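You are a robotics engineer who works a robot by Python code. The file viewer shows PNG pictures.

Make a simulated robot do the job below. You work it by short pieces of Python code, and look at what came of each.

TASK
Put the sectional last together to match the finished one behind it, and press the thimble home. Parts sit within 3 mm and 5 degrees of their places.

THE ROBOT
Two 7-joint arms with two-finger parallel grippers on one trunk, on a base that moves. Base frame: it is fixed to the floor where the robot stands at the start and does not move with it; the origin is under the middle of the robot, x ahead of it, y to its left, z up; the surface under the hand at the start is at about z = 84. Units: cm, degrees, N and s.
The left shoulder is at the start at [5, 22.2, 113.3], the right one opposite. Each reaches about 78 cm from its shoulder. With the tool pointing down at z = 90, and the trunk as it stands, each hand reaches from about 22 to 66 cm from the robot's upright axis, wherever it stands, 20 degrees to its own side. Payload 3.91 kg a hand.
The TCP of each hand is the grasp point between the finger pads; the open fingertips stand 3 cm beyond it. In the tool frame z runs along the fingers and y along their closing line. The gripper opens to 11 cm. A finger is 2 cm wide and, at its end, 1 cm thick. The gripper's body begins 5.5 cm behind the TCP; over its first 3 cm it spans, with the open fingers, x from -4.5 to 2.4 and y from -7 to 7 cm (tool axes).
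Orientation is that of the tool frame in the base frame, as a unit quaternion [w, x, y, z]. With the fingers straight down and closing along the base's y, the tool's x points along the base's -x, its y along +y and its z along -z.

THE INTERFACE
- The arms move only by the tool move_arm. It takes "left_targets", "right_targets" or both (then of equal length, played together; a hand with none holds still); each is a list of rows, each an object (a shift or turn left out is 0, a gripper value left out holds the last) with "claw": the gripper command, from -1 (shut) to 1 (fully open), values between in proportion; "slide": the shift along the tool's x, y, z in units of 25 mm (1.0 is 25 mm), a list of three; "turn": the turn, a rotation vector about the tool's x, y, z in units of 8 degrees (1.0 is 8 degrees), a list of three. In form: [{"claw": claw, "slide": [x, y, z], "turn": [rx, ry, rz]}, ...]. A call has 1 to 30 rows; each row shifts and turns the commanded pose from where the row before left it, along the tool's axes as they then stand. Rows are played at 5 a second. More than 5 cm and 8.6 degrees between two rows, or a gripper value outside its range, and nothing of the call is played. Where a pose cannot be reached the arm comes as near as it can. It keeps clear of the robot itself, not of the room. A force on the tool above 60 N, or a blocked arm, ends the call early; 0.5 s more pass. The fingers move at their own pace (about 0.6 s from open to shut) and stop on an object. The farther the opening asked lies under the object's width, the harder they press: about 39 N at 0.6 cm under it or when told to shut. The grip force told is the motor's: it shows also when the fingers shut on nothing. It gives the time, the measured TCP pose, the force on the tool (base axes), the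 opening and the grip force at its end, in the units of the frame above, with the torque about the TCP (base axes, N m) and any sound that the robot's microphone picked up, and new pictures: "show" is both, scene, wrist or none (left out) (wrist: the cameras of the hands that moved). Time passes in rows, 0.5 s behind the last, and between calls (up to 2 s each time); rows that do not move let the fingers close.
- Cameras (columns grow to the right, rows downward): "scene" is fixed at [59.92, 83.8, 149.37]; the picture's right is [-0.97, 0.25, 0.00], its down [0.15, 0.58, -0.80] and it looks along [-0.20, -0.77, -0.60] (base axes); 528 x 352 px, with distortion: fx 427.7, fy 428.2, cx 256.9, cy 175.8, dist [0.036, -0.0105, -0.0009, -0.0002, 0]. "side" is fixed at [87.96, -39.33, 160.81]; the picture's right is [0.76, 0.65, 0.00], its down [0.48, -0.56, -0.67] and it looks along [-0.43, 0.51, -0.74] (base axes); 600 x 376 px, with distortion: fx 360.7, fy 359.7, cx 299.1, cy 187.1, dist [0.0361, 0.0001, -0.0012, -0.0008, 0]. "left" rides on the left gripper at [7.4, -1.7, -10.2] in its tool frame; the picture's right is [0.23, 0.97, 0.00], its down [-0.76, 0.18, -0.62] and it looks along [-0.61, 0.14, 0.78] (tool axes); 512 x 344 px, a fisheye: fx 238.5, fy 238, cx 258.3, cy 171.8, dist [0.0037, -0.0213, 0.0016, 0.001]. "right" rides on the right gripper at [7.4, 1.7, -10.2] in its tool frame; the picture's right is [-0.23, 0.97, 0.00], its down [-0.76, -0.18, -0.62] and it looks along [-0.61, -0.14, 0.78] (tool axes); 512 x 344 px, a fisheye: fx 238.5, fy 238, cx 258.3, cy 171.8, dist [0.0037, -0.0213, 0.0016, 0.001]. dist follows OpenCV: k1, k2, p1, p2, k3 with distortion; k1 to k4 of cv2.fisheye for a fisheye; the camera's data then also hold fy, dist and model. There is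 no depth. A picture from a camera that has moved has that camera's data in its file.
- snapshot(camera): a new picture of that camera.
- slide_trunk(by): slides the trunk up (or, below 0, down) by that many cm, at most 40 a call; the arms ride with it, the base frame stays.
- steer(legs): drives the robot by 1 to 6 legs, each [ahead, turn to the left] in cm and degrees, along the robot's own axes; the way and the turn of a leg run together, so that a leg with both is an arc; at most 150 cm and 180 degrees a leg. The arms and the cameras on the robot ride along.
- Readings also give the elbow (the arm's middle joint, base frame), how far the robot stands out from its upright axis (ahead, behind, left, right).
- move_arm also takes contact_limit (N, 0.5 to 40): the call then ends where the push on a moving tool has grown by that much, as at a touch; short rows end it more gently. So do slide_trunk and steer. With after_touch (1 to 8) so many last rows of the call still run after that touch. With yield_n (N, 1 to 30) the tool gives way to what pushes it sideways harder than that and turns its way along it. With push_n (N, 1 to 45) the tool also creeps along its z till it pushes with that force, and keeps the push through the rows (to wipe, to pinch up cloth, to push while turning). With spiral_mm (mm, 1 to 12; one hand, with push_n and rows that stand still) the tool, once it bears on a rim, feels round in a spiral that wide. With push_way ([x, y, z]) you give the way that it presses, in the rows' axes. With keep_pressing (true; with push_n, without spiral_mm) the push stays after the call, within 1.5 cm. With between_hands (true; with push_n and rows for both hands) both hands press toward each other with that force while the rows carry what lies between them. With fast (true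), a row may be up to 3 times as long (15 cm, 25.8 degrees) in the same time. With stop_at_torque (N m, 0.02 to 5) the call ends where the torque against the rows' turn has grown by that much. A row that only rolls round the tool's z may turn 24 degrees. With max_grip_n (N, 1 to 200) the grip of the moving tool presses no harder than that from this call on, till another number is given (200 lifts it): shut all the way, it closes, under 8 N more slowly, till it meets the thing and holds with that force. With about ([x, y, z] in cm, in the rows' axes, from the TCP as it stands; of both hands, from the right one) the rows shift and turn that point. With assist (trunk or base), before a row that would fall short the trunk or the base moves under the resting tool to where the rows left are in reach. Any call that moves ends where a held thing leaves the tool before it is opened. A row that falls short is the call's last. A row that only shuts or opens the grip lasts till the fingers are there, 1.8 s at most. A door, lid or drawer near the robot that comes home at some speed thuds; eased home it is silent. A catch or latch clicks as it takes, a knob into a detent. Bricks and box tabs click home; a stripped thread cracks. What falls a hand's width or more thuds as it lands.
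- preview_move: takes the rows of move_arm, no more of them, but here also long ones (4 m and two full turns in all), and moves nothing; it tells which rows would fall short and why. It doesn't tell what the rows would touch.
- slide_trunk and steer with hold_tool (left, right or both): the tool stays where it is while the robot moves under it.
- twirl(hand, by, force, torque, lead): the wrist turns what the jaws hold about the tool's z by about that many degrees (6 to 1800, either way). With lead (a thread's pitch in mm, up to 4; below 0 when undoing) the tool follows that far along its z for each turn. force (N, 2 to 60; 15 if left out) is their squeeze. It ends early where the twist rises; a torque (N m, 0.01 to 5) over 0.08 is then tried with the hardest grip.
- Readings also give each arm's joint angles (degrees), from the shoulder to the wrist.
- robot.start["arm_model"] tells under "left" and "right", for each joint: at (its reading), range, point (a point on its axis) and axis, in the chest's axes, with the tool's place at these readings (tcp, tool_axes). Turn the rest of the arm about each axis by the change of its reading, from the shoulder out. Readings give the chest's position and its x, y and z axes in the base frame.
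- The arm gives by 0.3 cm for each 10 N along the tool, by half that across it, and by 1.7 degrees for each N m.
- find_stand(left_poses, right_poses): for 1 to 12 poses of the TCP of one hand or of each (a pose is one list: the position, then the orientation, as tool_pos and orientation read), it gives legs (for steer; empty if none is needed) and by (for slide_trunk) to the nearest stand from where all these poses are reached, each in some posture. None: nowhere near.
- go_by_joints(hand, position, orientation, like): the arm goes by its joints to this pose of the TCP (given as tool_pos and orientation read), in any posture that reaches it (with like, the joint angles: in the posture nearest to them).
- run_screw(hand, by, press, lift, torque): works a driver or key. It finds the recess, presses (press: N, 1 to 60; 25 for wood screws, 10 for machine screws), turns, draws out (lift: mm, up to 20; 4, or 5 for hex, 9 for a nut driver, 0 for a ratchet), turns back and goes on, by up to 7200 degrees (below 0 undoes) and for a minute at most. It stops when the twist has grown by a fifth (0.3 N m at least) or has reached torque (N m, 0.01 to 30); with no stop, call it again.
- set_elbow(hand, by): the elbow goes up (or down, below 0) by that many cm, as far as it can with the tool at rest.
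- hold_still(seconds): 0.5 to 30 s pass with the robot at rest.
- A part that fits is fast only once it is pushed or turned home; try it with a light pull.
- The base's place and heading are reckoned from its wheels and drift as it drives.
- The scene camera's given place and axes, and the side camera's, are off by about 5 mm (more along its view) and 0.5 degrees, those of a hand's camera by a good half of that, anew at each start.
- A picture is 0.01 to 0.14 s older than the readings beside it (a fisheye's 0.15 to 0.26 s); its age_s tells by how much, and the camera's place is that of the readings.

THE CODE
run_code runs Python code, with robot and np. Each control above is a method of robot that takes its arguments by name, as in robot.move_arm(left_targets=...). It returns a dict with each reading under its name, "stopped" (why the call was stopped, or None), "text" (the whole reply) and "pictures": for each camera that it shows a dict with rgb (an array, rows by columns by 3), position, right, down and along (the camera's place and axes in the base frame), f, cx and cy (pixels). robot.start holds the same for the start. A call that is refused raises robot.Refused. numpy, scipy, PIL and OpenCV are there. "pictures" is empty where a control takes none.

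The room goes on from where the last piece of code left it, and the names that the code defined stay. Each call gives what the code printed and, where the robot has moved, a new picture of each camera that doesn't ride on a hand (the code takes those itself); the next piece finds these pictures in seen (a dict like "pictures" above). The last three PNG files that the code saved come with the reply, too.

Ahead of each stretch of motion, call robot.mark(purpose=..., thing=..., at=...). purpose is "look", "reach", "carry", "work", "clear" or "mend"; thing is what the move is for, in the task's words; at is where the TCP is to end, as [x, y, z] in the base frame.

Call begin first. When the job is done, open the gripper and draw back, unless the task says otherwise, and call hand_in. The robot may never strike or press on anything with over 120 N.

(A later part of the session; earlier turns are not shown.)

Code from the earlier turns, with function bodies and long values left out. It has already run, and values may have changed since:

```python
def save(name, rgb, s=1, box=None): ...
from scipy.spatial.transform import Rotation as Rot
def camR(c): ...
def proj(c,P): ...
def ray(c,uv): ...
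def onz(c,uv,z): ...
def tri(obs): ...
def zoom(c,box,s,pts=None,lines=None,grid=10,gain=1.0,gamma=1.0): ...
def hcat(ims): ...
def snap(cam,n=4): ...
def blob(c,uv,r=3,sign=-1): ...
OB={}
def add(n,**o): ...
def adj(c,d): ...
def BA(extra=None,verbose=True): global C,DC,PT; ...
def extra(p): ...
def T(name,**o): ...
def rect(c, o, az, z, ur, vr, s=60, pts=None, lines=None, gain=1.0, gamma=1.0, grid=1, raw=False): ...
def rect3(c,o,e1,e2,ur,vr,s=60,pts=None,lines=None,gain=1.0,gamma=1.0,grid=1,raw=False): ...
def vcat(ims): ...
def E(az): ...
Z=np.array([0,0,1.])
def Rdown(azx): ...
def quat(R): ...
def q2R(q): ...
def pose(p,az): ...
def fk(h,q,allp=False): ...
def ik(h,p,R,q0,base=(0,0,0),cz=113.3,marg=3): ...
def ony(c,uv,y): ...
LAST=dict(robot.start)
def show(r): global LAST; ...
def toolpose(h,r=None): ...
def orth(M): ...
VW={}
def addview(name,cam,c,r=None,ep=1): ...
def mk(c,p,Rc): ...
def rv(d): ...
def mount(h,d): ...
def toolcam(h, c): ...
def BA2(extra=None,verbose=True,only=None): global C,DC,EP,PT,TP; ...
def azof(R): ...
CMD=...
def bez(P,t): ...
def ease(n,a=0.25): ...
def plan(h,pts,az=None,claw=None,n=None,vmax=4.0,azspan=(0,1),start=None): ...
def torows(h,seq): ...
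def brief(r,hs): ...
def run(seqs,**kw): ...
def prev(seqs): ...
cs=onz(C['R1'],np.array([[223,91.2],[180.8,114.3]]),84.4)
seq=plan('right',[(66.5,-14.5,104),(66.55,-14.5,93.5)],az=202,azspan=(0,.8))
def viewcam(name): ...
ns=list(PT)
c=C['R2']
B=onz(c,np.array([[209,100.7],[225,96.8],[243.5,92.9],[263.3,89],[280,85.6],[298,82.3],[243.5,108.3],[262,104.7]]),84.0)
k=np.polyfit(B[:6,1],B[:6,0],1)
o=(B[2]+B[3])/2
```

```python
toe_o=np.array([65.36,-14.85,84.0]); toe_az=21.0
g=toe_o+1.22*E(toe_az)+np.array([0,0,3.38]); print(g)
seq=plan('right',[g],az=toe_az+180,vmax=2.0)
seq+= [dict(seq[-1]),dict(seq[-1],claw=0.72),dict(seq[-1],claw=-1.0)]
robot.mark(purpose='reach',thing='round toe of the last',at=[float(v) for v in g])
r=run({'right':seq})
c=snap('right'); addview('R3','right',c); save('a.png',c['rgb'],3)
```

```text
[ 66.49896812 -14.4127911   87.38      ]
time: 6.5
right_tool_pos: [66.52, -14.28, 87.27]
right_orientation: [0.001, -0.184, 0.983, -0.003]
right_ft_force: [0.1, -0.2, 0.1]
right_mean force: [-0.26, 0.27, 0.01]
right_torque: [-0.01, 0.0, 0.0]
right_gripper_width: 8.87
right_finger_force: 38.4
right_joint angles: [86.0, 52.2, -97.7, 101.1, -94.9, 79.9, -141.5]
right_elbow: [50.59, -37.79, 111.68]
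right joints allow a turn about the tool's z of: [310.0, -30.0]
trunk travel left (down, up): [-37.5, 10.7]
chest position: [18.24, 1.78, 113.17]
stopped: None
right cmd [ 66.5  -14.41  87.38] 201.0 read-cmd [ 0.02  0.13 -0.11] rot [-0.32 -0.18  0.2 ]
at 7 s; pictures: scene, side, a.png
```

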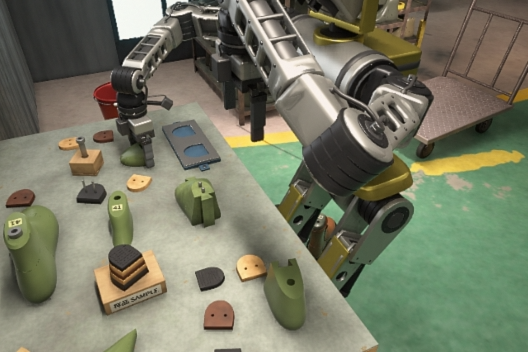

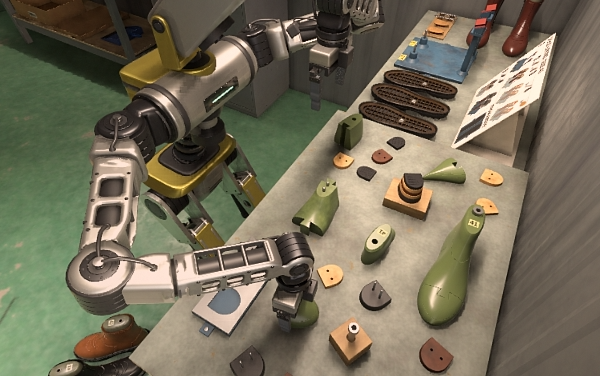

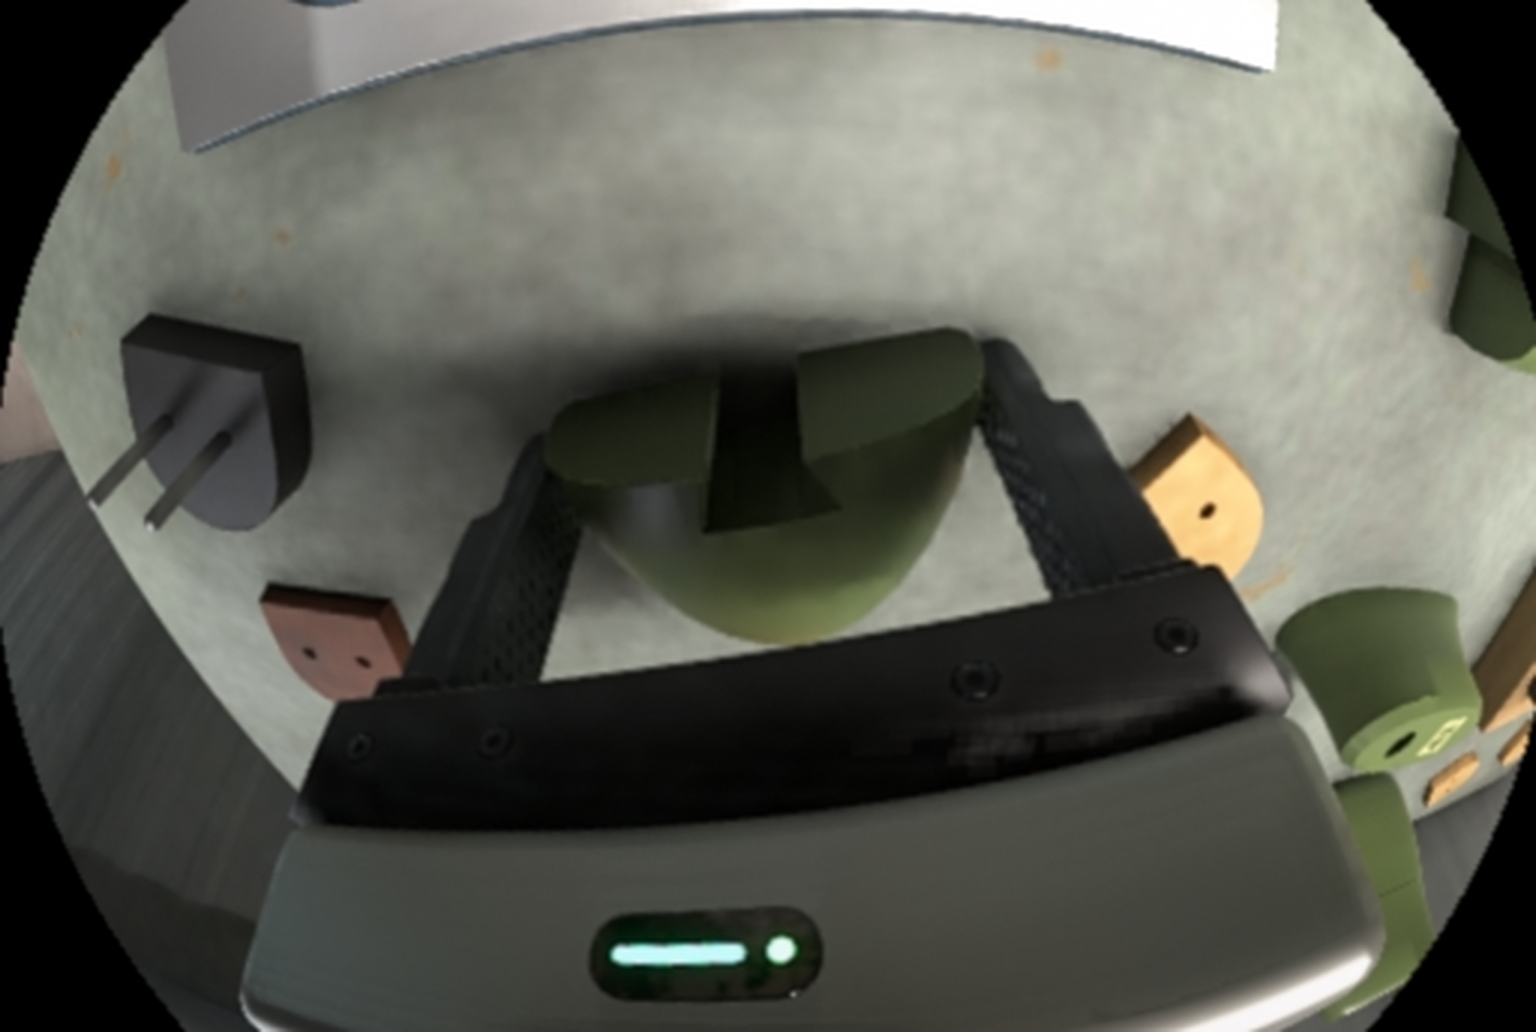

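```python
fn=(PT['m_fn-']+PT['m_fn+'])/2; MAZ=100.4
hv=np.array([fn[0],fn[1],92.1])+(1.22+1.5)*E(MAZ+180); print(fn,hv)
p=CMD['right']['p']
seq=plan('right',[p+[0,0,6],(58.5,-6,93.2),hv],az=MAZ,azspan=(0.08,0.97),vmax=3.0); print(len(seq)); prev({'right':seq})
robot.mark(purpose='carry',thing='round toe of the last',at=[float(v) for v in np.array([fn[0],fn[1],87.4])+1.22*E(MAZ+180)])
r=run({'right':seq})
c=snap('right',6); addview('R4','right',c); save('a.png',c['rgb'],3)
```

```text
[55.53053377  3.39528636 87.9759899 ] [56.02154584  0.71997196 92.1       ]
17
every row is in reach
time: 10.1
right_tool_pos: [56.75, -0.89, 92.43]
right_orientation: [0.001, 0.598, 0.801, -0.001]
right_ft_force: [0.3, 0.8, 0.3]
right_torque: [0.03, -0.01, -0.03]
right_gripper_width: 0.01
right_finger_force: 30.2
right_joint angles: [90.5, 34.2, -94.6, 114.7, -91.5, 86.1, -15.8]
right_elbow: [55.04, -29.23, 113.8]
right joints allow a turn about the tool's z of: [190.0, -150.0]
trunk travel left (down, up): [-37.9, 10.3]
chest position: [18.18, 1.67, 113.29]
stopped in row 16 (right hand): the held thing left the tool; the commanded pose is now the measured one
stopped: stopped in row 16 (right hand): the held thing left the tool; the commanded pose is now the measured one
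right cmd [56.02  0.72 92.1 ] 100.4 read-cmd [ 0.73 -1.61  0.33] rot [-0.16 -0.01  6.11]
at 10 s; pictures: scene, side, a.png
```

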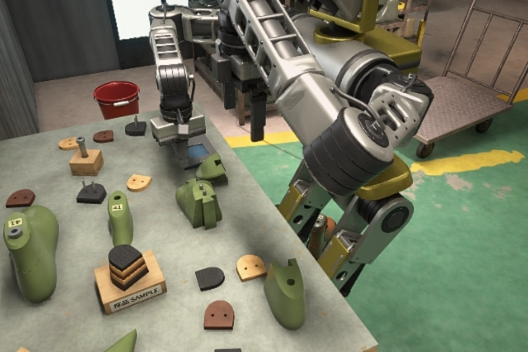

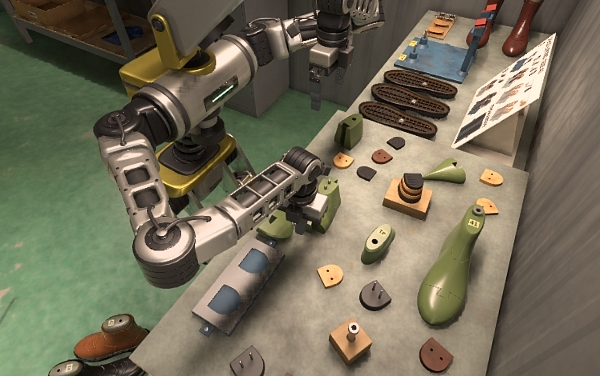

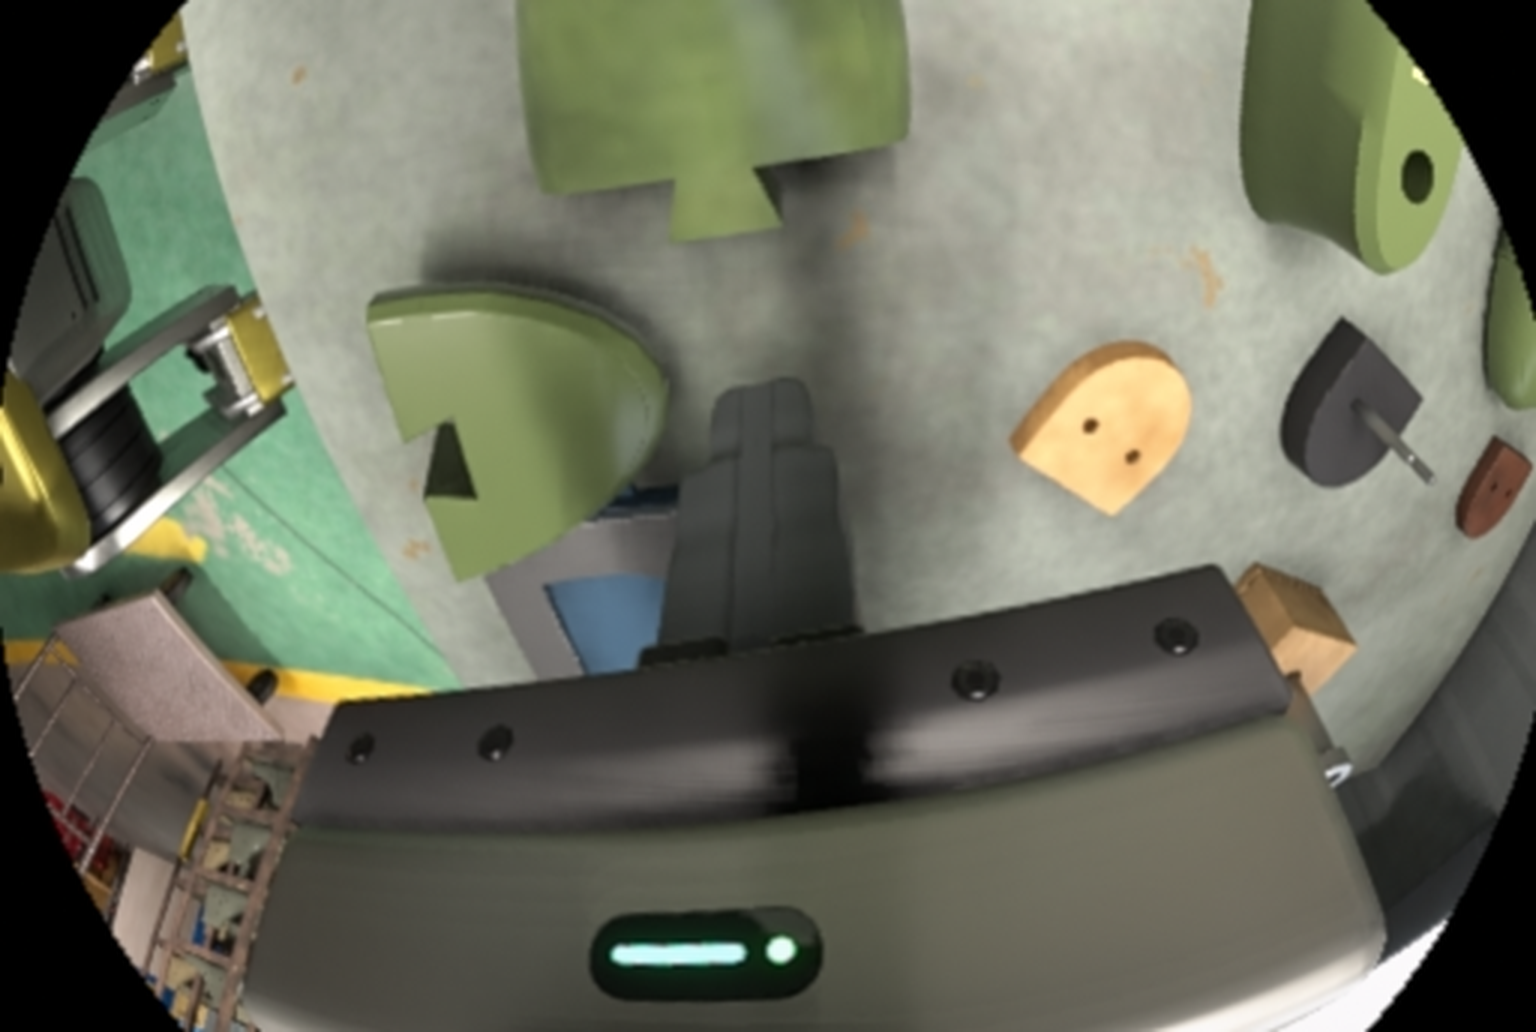

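```python
d=VW['R4']; CMD['right']=dict(p=d['p'].copy(),az=azof(d['R'])%360,claw=-1.0); print(CMD['right'])
S4={k:snap(k,4) for k in('scene','side','left')}
addview('L4','left',S4['left'])
c3=viewcam('R3')
def toe_model(o,az,pts): 
    pts=np.array(pts,float); return o+pts[:,0:1]*E(az)+pts[:,1:2]*E(az+90)+pts[:,2:3]*Z
tp=[(0,-.87,0),(0,.87,0),(0,-4.2,0),(0,4.2,0)]
pts=np.r_[toe_model(toe_o,21,tp),[PT[n] for n in('t_d+','t_d-','t_n+','t_n-')]]
zoom(c3,(165,95,350,220),8,pts=proj(c3,pts),gamma=0.45).save('a.png')
print('pl',proj(c3,[PT['pl1'],PT['pl4']]))
c=viewcam('R4'); zoom(c,(110,0,320,230),6,pts=proj(c,[PT[n] for n in PT if n[0] in 'mps']),gamma=0.8).save('b.png')
cl=viewcam('L4')
hcat([zoom(S4['scene'],(160,125,240,232),7),zoom(S4['side'],(235,195,305,260),7),zoom(cl,(60,5,160,100),6)]).save('c.png')
```

```text
{'p': array([56.79293625, -0.90258548, 92.48364576]), 'az': np.float64(106.61591239073432), 'claw': -1.0}
pl [[ 61.49483689  52.4843969 ]
 [424.3072177   23.99678338]]
at 10 s; pictures: a.png, b.png, c.png
```

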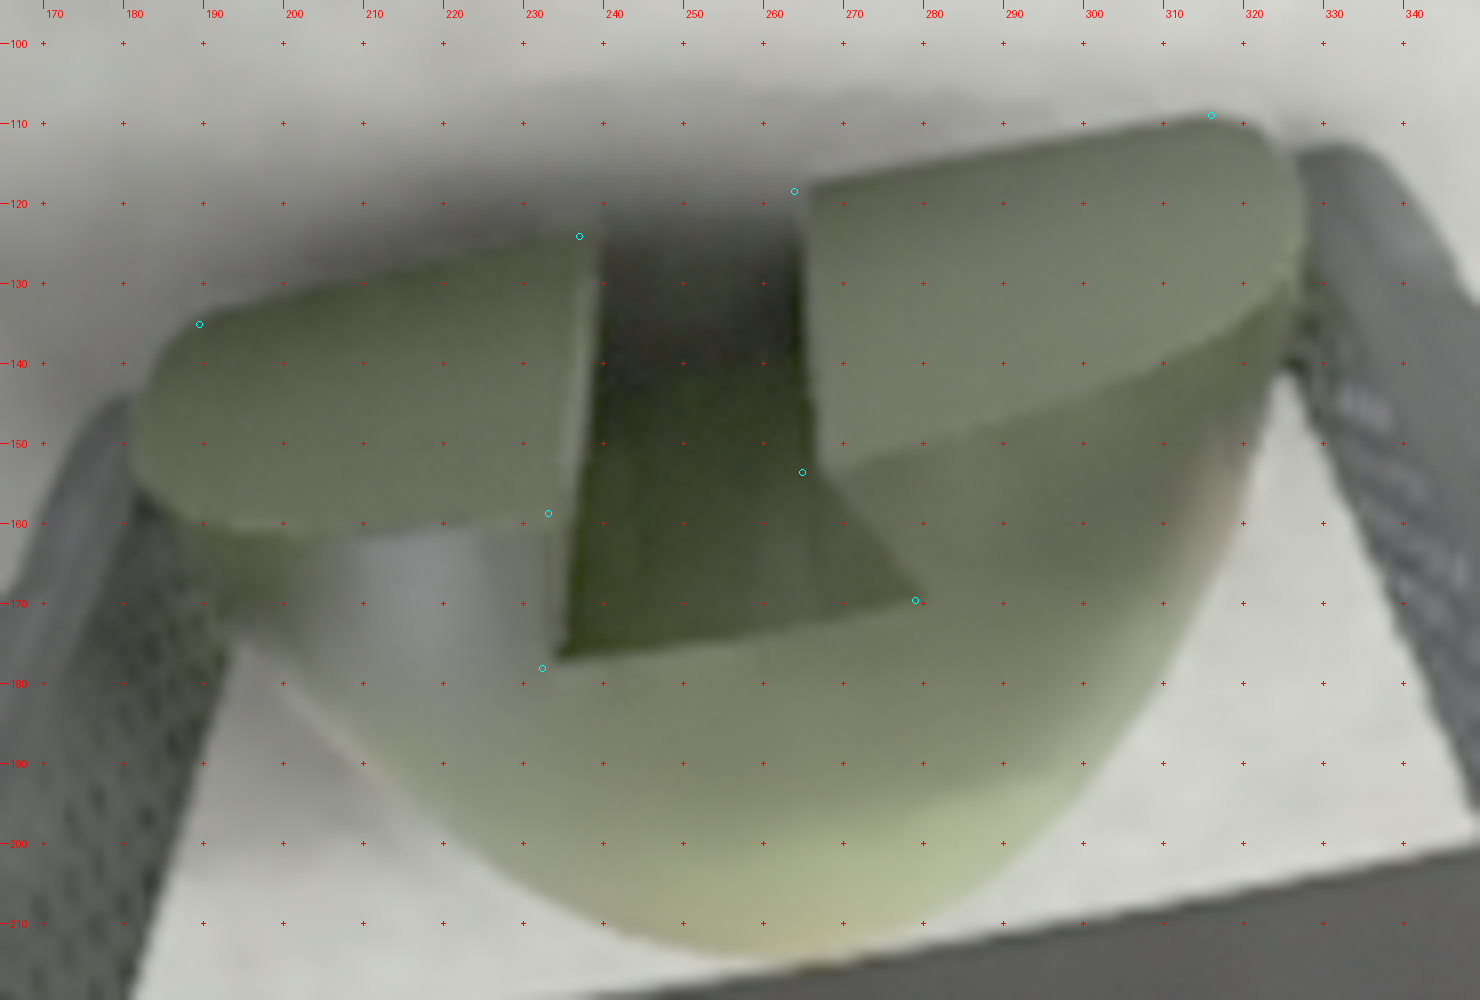

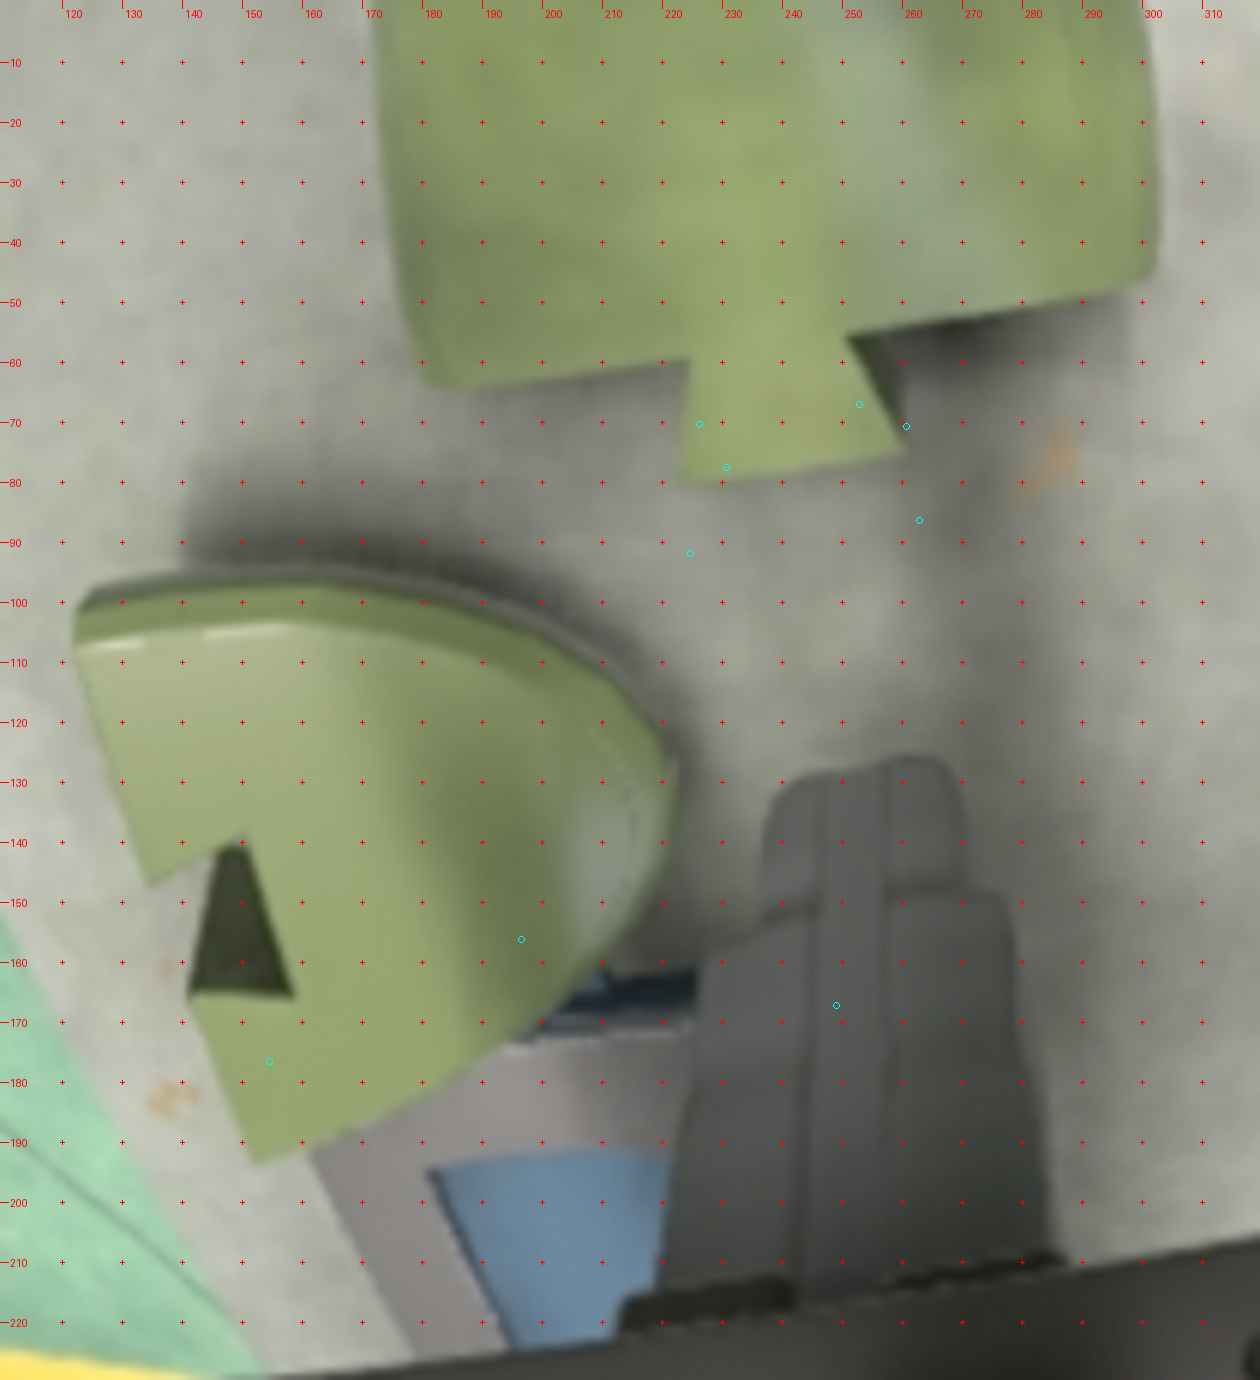

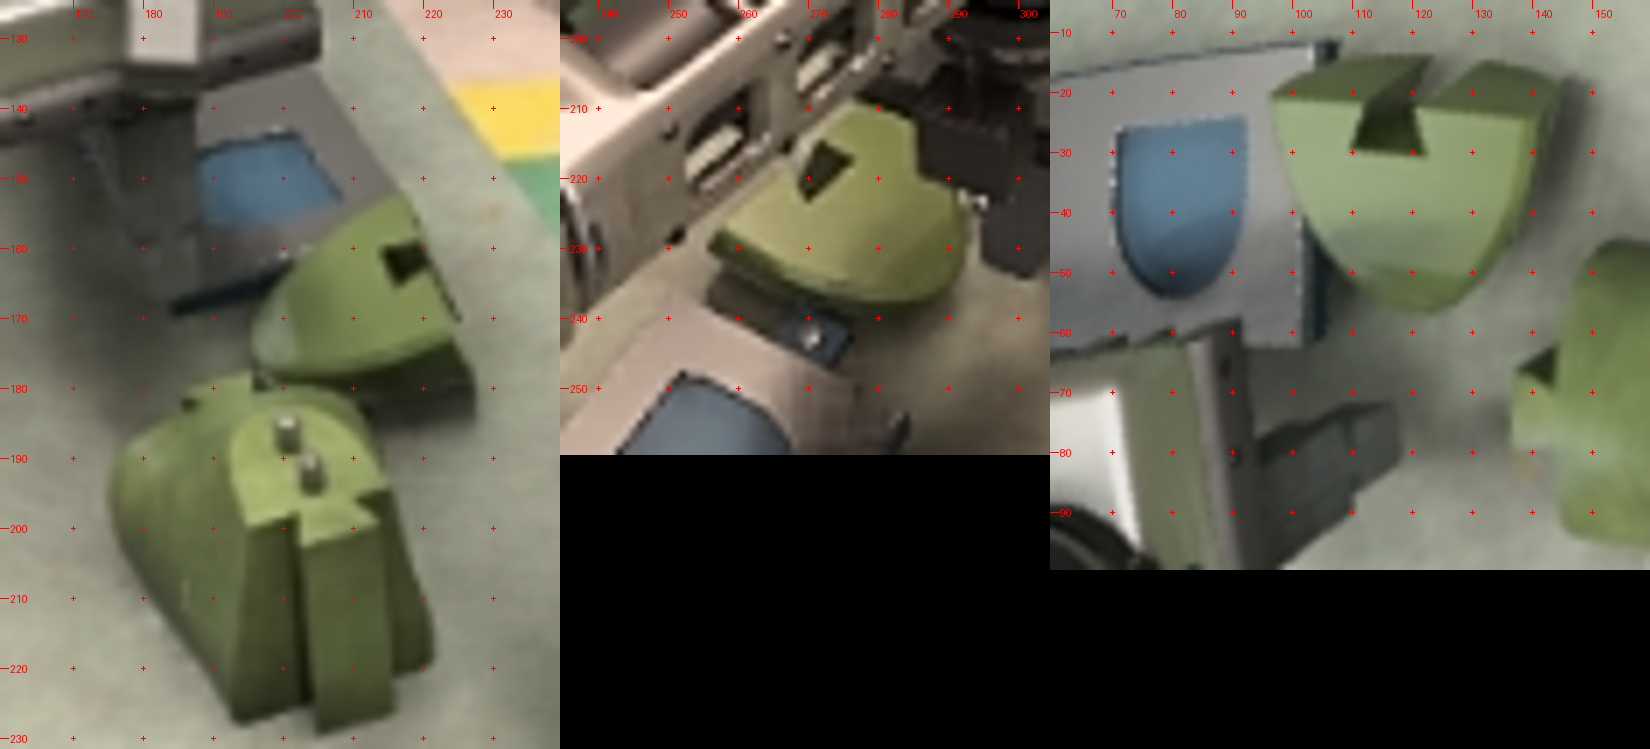

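```python
c=viewcam('R4')
for n in('tanB1','tanB2','conehole','thimble'): print(n,proj(c,PT[n]).round(1))
add('tanB1',R4=blob(c,(363.3,141.8),4)); add('tanB2',R4=blob(c,(377.3,152),4)); add('conehole',R4=blob(c,(472,58.5),11))
add('pl1',R3=(63,51.2)); add('pl4',R3=(425.3,23.3))
for n in('tanA1','tanA2','brA1','brA2','heelhole'):
    add(n,L4=blob(S4['left'],OB[n]['L1'],6 if n=='heelhole' else 3))
VW['scene4']=dict(cam='scene',c=S4['scene'],ep=0); VW['side4']=dict(cam='side',c=S4['side'],ep=0)
BA2(extra,only=('tanB','cone'))
hcat([zoom(C['scene4'],(190,145,235,190),12,gamma=.8),zoom(C['side4'],(250,203,298,245),12,gamma=.8)]).save('a.png')
zoom(C['L4'],(88,5,215,112),11,gamma=.8).save('b.png')
```

```text
tanB1 [[364.  140.9]]
tanB2 [[378.2 151.2]]
conehole [[472.5  57.3]]
thimble [[443.9 258.8]]
scene [-0.17  0.22  1.12 -0.15 -0.05  0.14]
side [ 0.12  0.48  0.62  0.22 -0.15  0.03]
left [ 0.22  0.05  0.86  0.   -0.08 -0.09]
right [ 0.08 -0.23 -0.26 -0.17 -0.4  -0.12]
ep [0.52 0.26 0.23]
  left [-0.01 -0.    0.02  0.   -0.01  0.02] [ 31.83  13.92 114.69]
  right [ 0.    0.01 -0.08  0.    0.03 -0.01] [ 38.7  -12.83 115.06]
  L1 [-0.03 -0.02  0.01  0.    0.02 -0.03] [ 46.62  20.64 114.74]
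  R1 [-0.06  0.05  0.02  0.02 -0.01  0.01] [ 57.96  -4.47 115.05]
  R2 [ 0.01 -0.01  0.01  0.03 -0.    0.  ] [ 66.47 -14.43  93.51]
  R3 [ 0.03 -0.07  0.05 -0.02  0.   -0.02] [ 66.55 -14.38  87.4 ]
  R4 [ 0.03  0.04 -0.01 -0.01 -0.    0.02] [56.82 -0.87 92.47]
  L4 [ 0.01  0.01 -0.01  0.   -0.    0.01] [ 46.69  20.64 114.75]
left fingers [[0.4, -0.4], [0.6, 0.9], [0.2, -0.7], [-1.3, 0.5]]
right fingers [[-0.3, -0.4], [0.9, 0.6], [-0.4, -0.2], [-0.1, 0.4]]
tanB1 [66.88 -2.9  84.95] {}
tanB2 [68.83 -3.89 84.96] {}
conehole [71.79  7.97 89.61] {}
at 10 s; pictures: a.png, b.png
```

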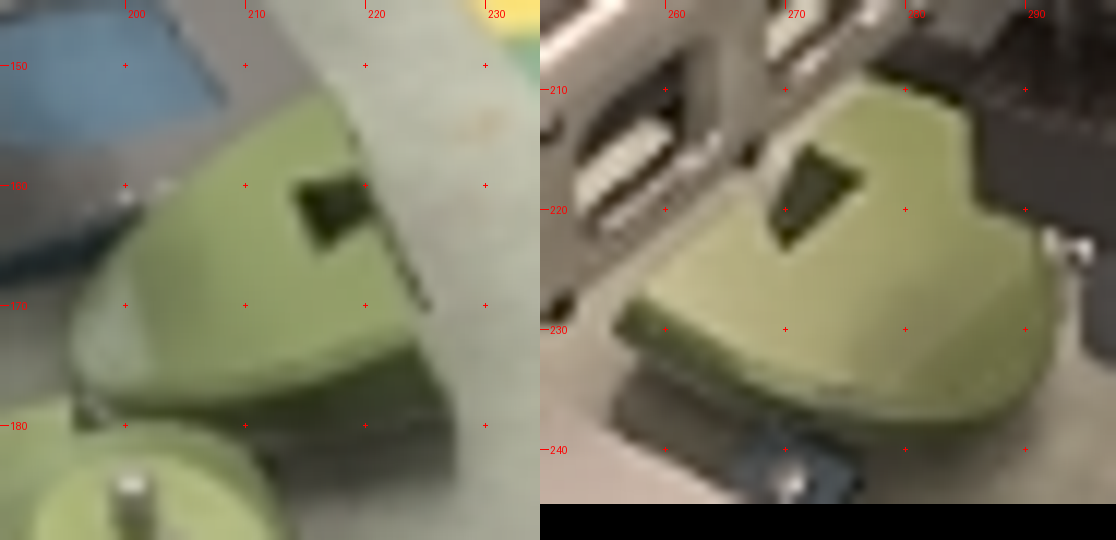

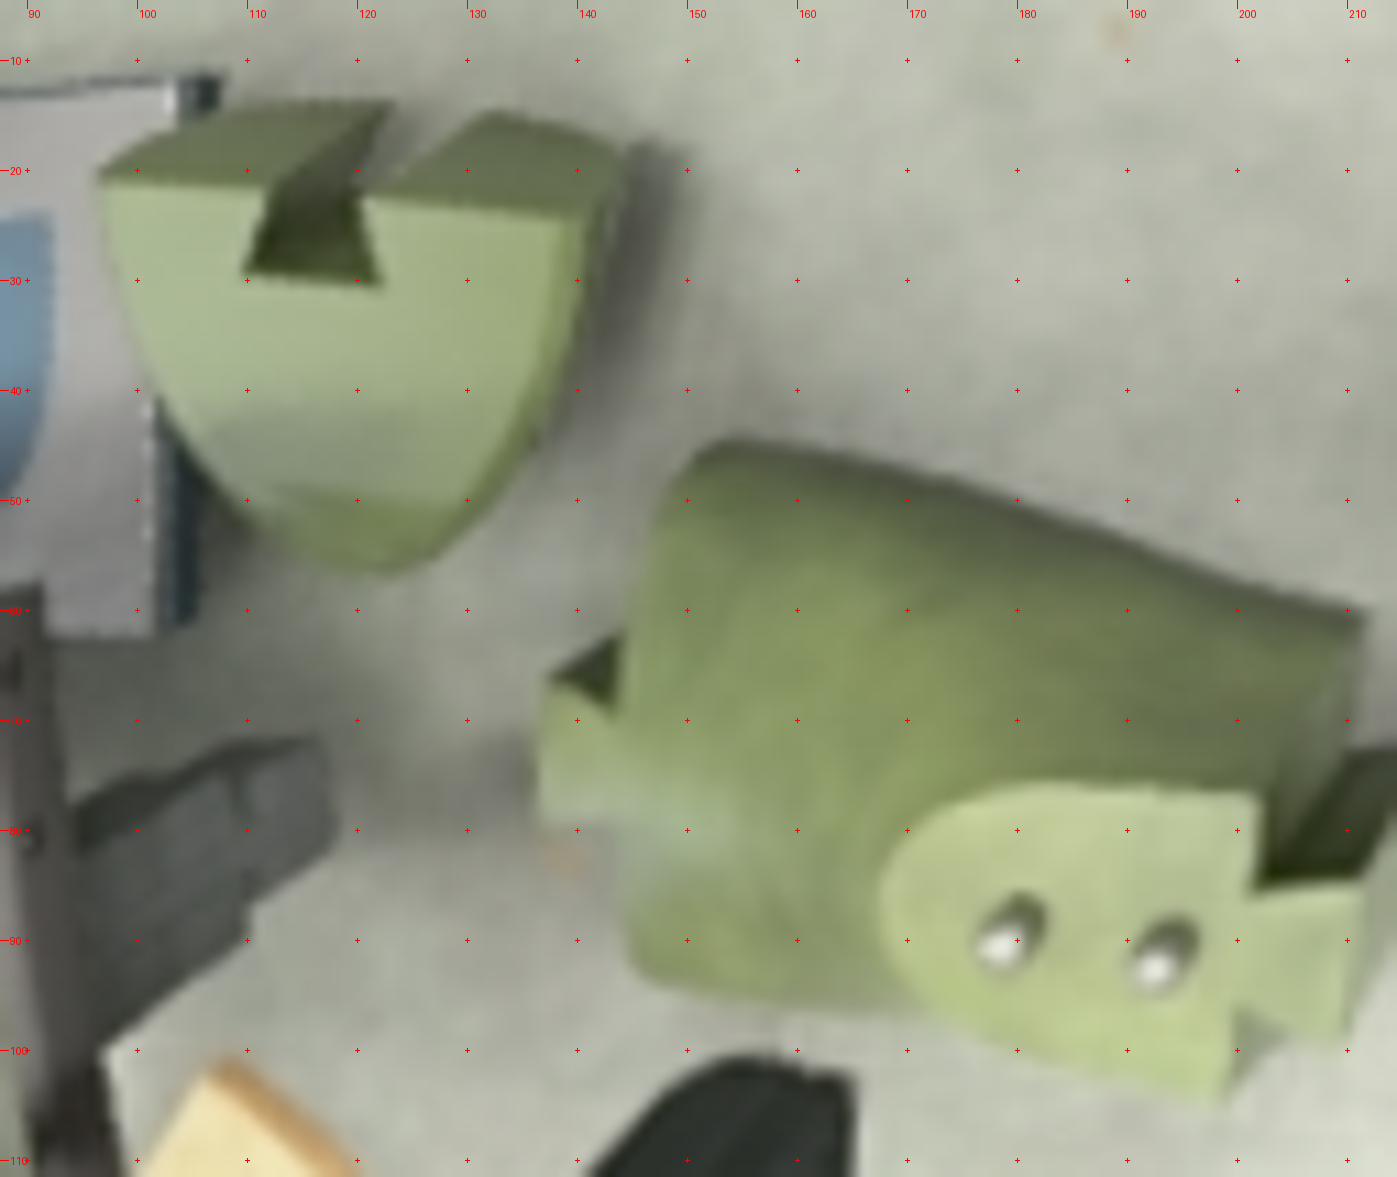

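```python
U={}
U['d+']=T('deep +y',R4=(150.5,138.5),L4=(122.4,30.6),side4=(276.7,217.3),scene4=(216.5,165.7))
U['d-']=T('deep -y',R4=(159,166),L4=(109.4,29.4),side4=(270,223.6),scene4=(213.6,160))
U['n+']=T('neck +y',R4=(134.3,147.5),L4=(120.2,22),side4=(271.3,214.3))
U['n-']=T('neck -y',R4=(141,165.5),L4=(112.3,21.5),side4=(268.3,219))
U['c+']=T('corner +y',R4=(122,107.5),L4=(138.7,24.2),scene4=(223.7,171.8))
U['c-']=T('corner -y',R4=(152.3,194),L4=(96.8,21),side4=(257.2,226.8),scene4=(216.8,151.6))
T('tip',R4=(222.3,130),L4=(122,57),side4=(291,233.5),scene4=(196,176))
for n,uv in (('fn-',(224.3,59.3)),('fn+',(250.5,55.2))): print(n,onz(C['R4'],np.array(uv),88.03).round(2))
for n,uv in (('fo-',(222.7,80.7)),('fo+',(260.5,75.2))): print(n,onz(C['R4'],np.array(uv),87.6).round(2))
print(onz(C['L4'],np.array([[178.5,90.4],[192.5,92.5]]),92.72).round(2))
print({n:PT[n].round(2) for n in PT if n.startswith(('m_','pin','heel'))})
```

```text
deep +y [49.01 -1.26 88.08] [[0.1, -6.0], [1.1, 0.5], [-1.5, 0.3], [-0.9, -1.6]]
deep -y [49.25 -3.78 88.19] [[-0.4, -5.2], [1.3, 0.6], [-1.2, 0.5], [-0.7, -1.9]]
neck +y [47.78 -1.82 88.95] [[-1.0, -2.6], [-0.4, 2.1], [-1.4, -0.1]]
neck -y [48.05 -3.37 88.97] [[-0.3, -3.5], [-0.5, 2.7], [-2.0, -0.4]]
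corner +y [47.28  1.04 87.64] [[5.5, -4.7], [0.4, -0.8], [0.7, -1.9]]
corner -y [47.99 -6.63 88.63] [[-1.9, -4.1], [1.2, -0.0], [-0.5, 0.7], [-0.9, -1.9]]
tip [54.16 -1.48 85.89] [[-0.5, -7.5], [0.6, -0.3], [-0.7, 0.9], [-0.9, -2.2]]
fn- [54.62  4.04 88.03]
fn+ [56.2   4.36 88.03]
fo- [54.47  2.5  87.6 ]
fo+ [56.9   2.98 87.6 ]
[[54.2  11.88 92.72]
 [53.81 13.94 92.72]]
{'heelhole': array([43.3 , 40.08, 91.73]), 'pinF': array([54.31, 11.09, 92.74]), 'pinR': array([53.92, 13.15, 92.79]), 'm_ro+': array([54.67, 15.73, 91.7 ]), 'm_ro-': array([52.27, 15.24, 91.7 ]), 'm_rf+': array([55.97, 14.42, 91.66]), 'm_rf-': array([51.66, 13.6 , 91.72]), 'm_rn-': array([52.93, 13.9 , 91.78]), 'm_rn+': array([54.6 , 14.16, 91.67]), 'm_fo-': array([54.52,  1.66, 87.62]), 'm_fo+': array([57.02,  2.13, 87.54]), 'm_fn-': array([54.66,  3.26, 88.02]), 'm_fn+': array([56.29,  3.53, 88.02]), 'm_fob-': array([54.58,  1.64, 84.07]), 'm_rob-': array([52.31, 15.22, 84.03]), 'm_fob+': array([56.93,  2.26, 83.82])}
at 10 s; pictures: none, as the robot has not moved
```

```python
c=snap('right',6); print(c['position'],VW['R4']['c']['position'])
S5={k:snap(k,4) for k in('scene','side','left')}
print([np.abs(S5[k]['rgb']-S4[k]['rgb']).max() for k in S5])
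addview('R5','right',c)
c=viewcam('R5')
add('tanB1',R5=blob(c,(363.3,141.8),4)); add('tanB2',R5=blob(c,(377.3,152),4)); add('conehole',R5=blob(c,(472,58.5),11))
zoom(c,(110,30,320,215),7,gamma=0.8).save('b.png')
hcat([zoom(S5['scene'],(190,145,235,190),10,gamma=.8),zoom(S5['side'],(250,203,298,245),10,gamma=.8),zoom(S5['left'],(88,5,150,62),10,gamma=.8)]).save('a.png')
```

```text
[ 56.32   6.71 102.7 ] [ 56.32   6.71 102.7 ]
[np.float64(2.5), np.float64(2.5), np.float64(4.5)]
at 10 s; pictures: b.png, a.png
```

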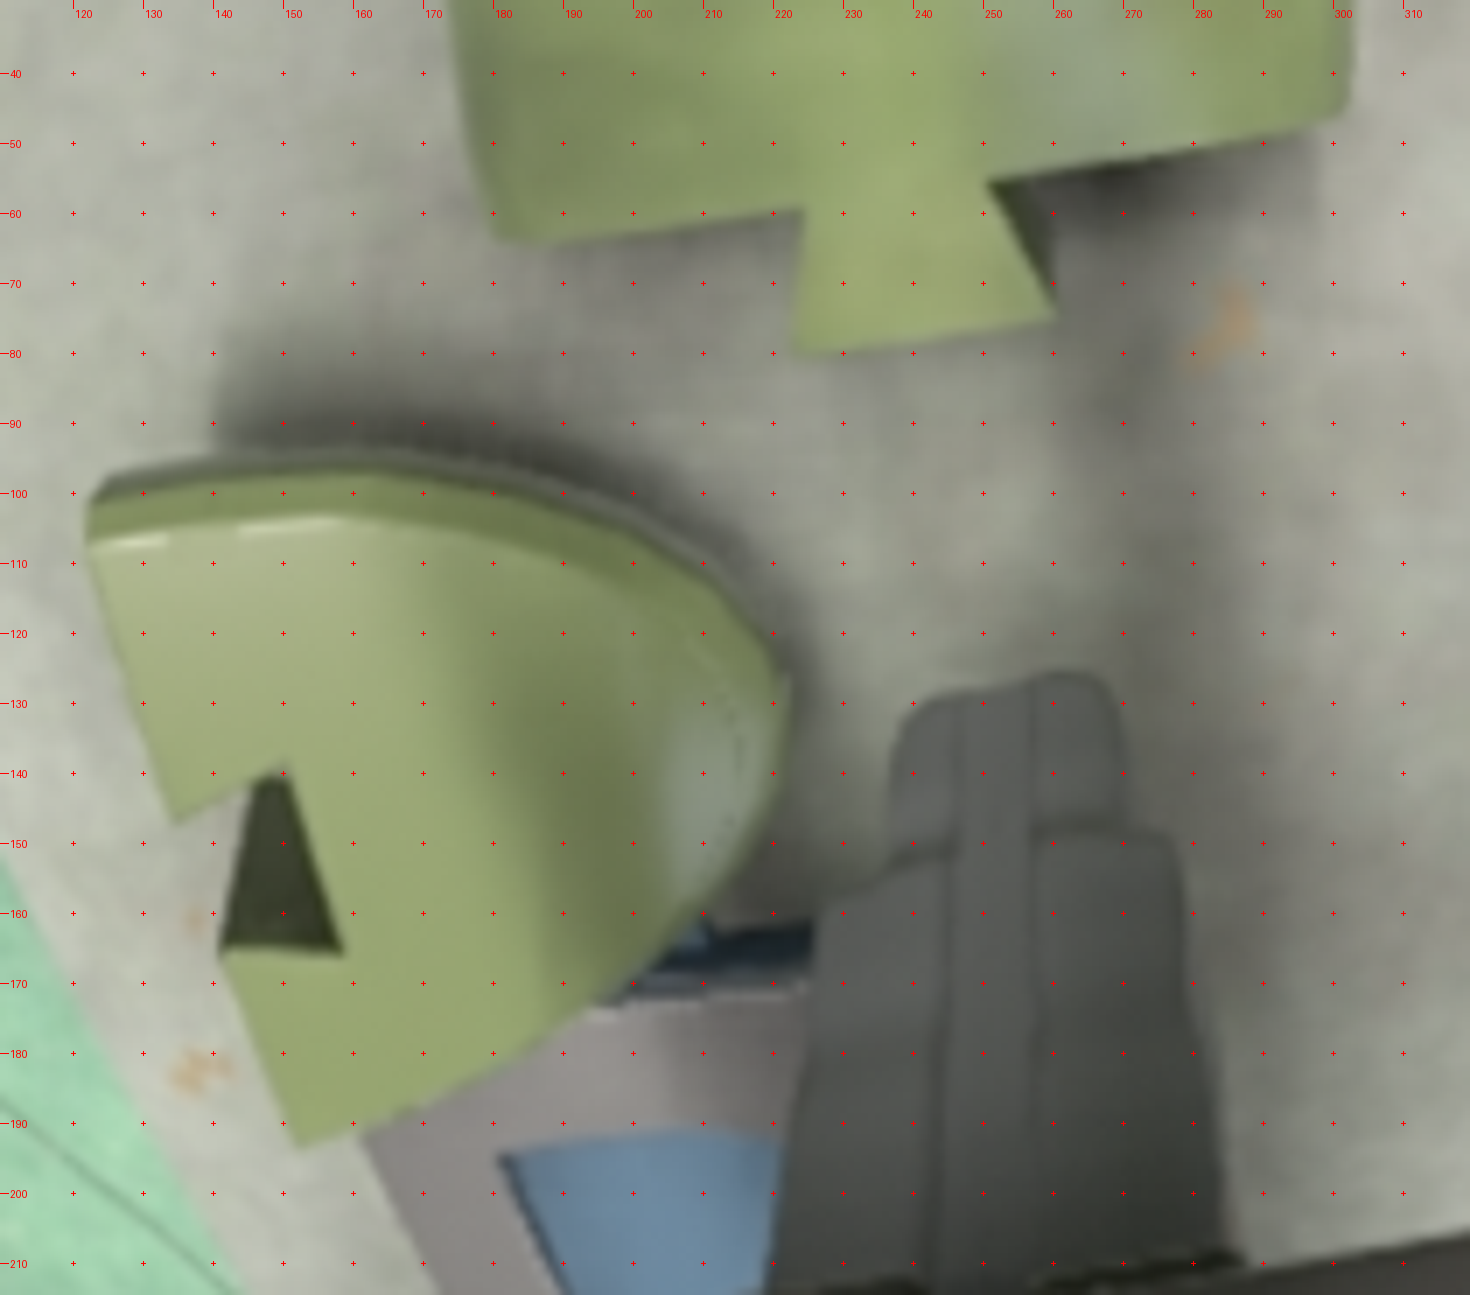

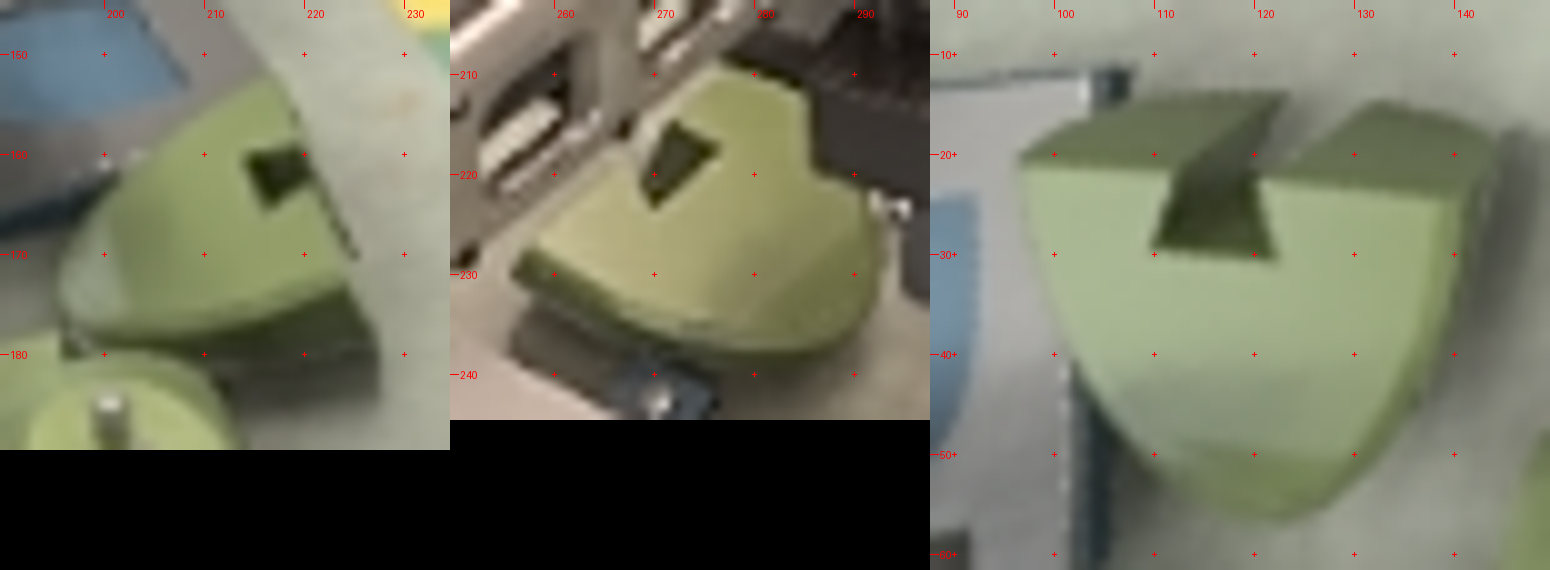

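```python
print({k:S5[k]['age_s'] for k in S5},c['age_s'])
r=robot.hold_still(seconds=1.0); brief(r,['right'])
S5={k:snap(k,4) for k in('scene','side','left','right')}
addview('R5','right',S5['right']); addview('L5','left',S5['left'])
print(VW['R5']['p'],VW['R4']['p'])
c=viewcam('R5')
zoom(c,(100,30,320,215),7,gamma=0.8).save('b.png')
hcat([zoom(S5['scene'],(190,145,235,190),10,gamma=.8),zoom(S5['side'],(250,203,298,245),10,gamma=.8),zoom(S5['left'],(88,5,150,62),10,gamma=.8)]).save('a.png')
```

```text
{'scene': 0.099, 'side': 0.104, 'left': 0.216} 0.192
time: 11.4
right_tool_pos: [56.74, -0.86, 92.41]
right_orientation: [0.001, 0.598, 0.802, -0.001]
right_ft_force: [-0.4, -0.5, -0.3]
right_mean force: [-0.11, -0.09, -0.24]
right_torque: [0.0, 0.02, -0.03]
right_gripper_width: 0.01
right_finger_force: 29.9
right_joint angles: [90.5, 34.2, -94.6, 114.7, -91.5, 86.2, -15.8]
right_elbow: [55.04, -29.23, 113.8]
trunk travel left (down, up): [-37.9, 10.3]
chest position: [18.19, 1.7, 113.29]
[56.78215307 -0.88293362 92.4688673 ] [56.79293625 -0.90258548 92.48364576]
at 11 s; pictures: scene, side, b.png, a.png
```

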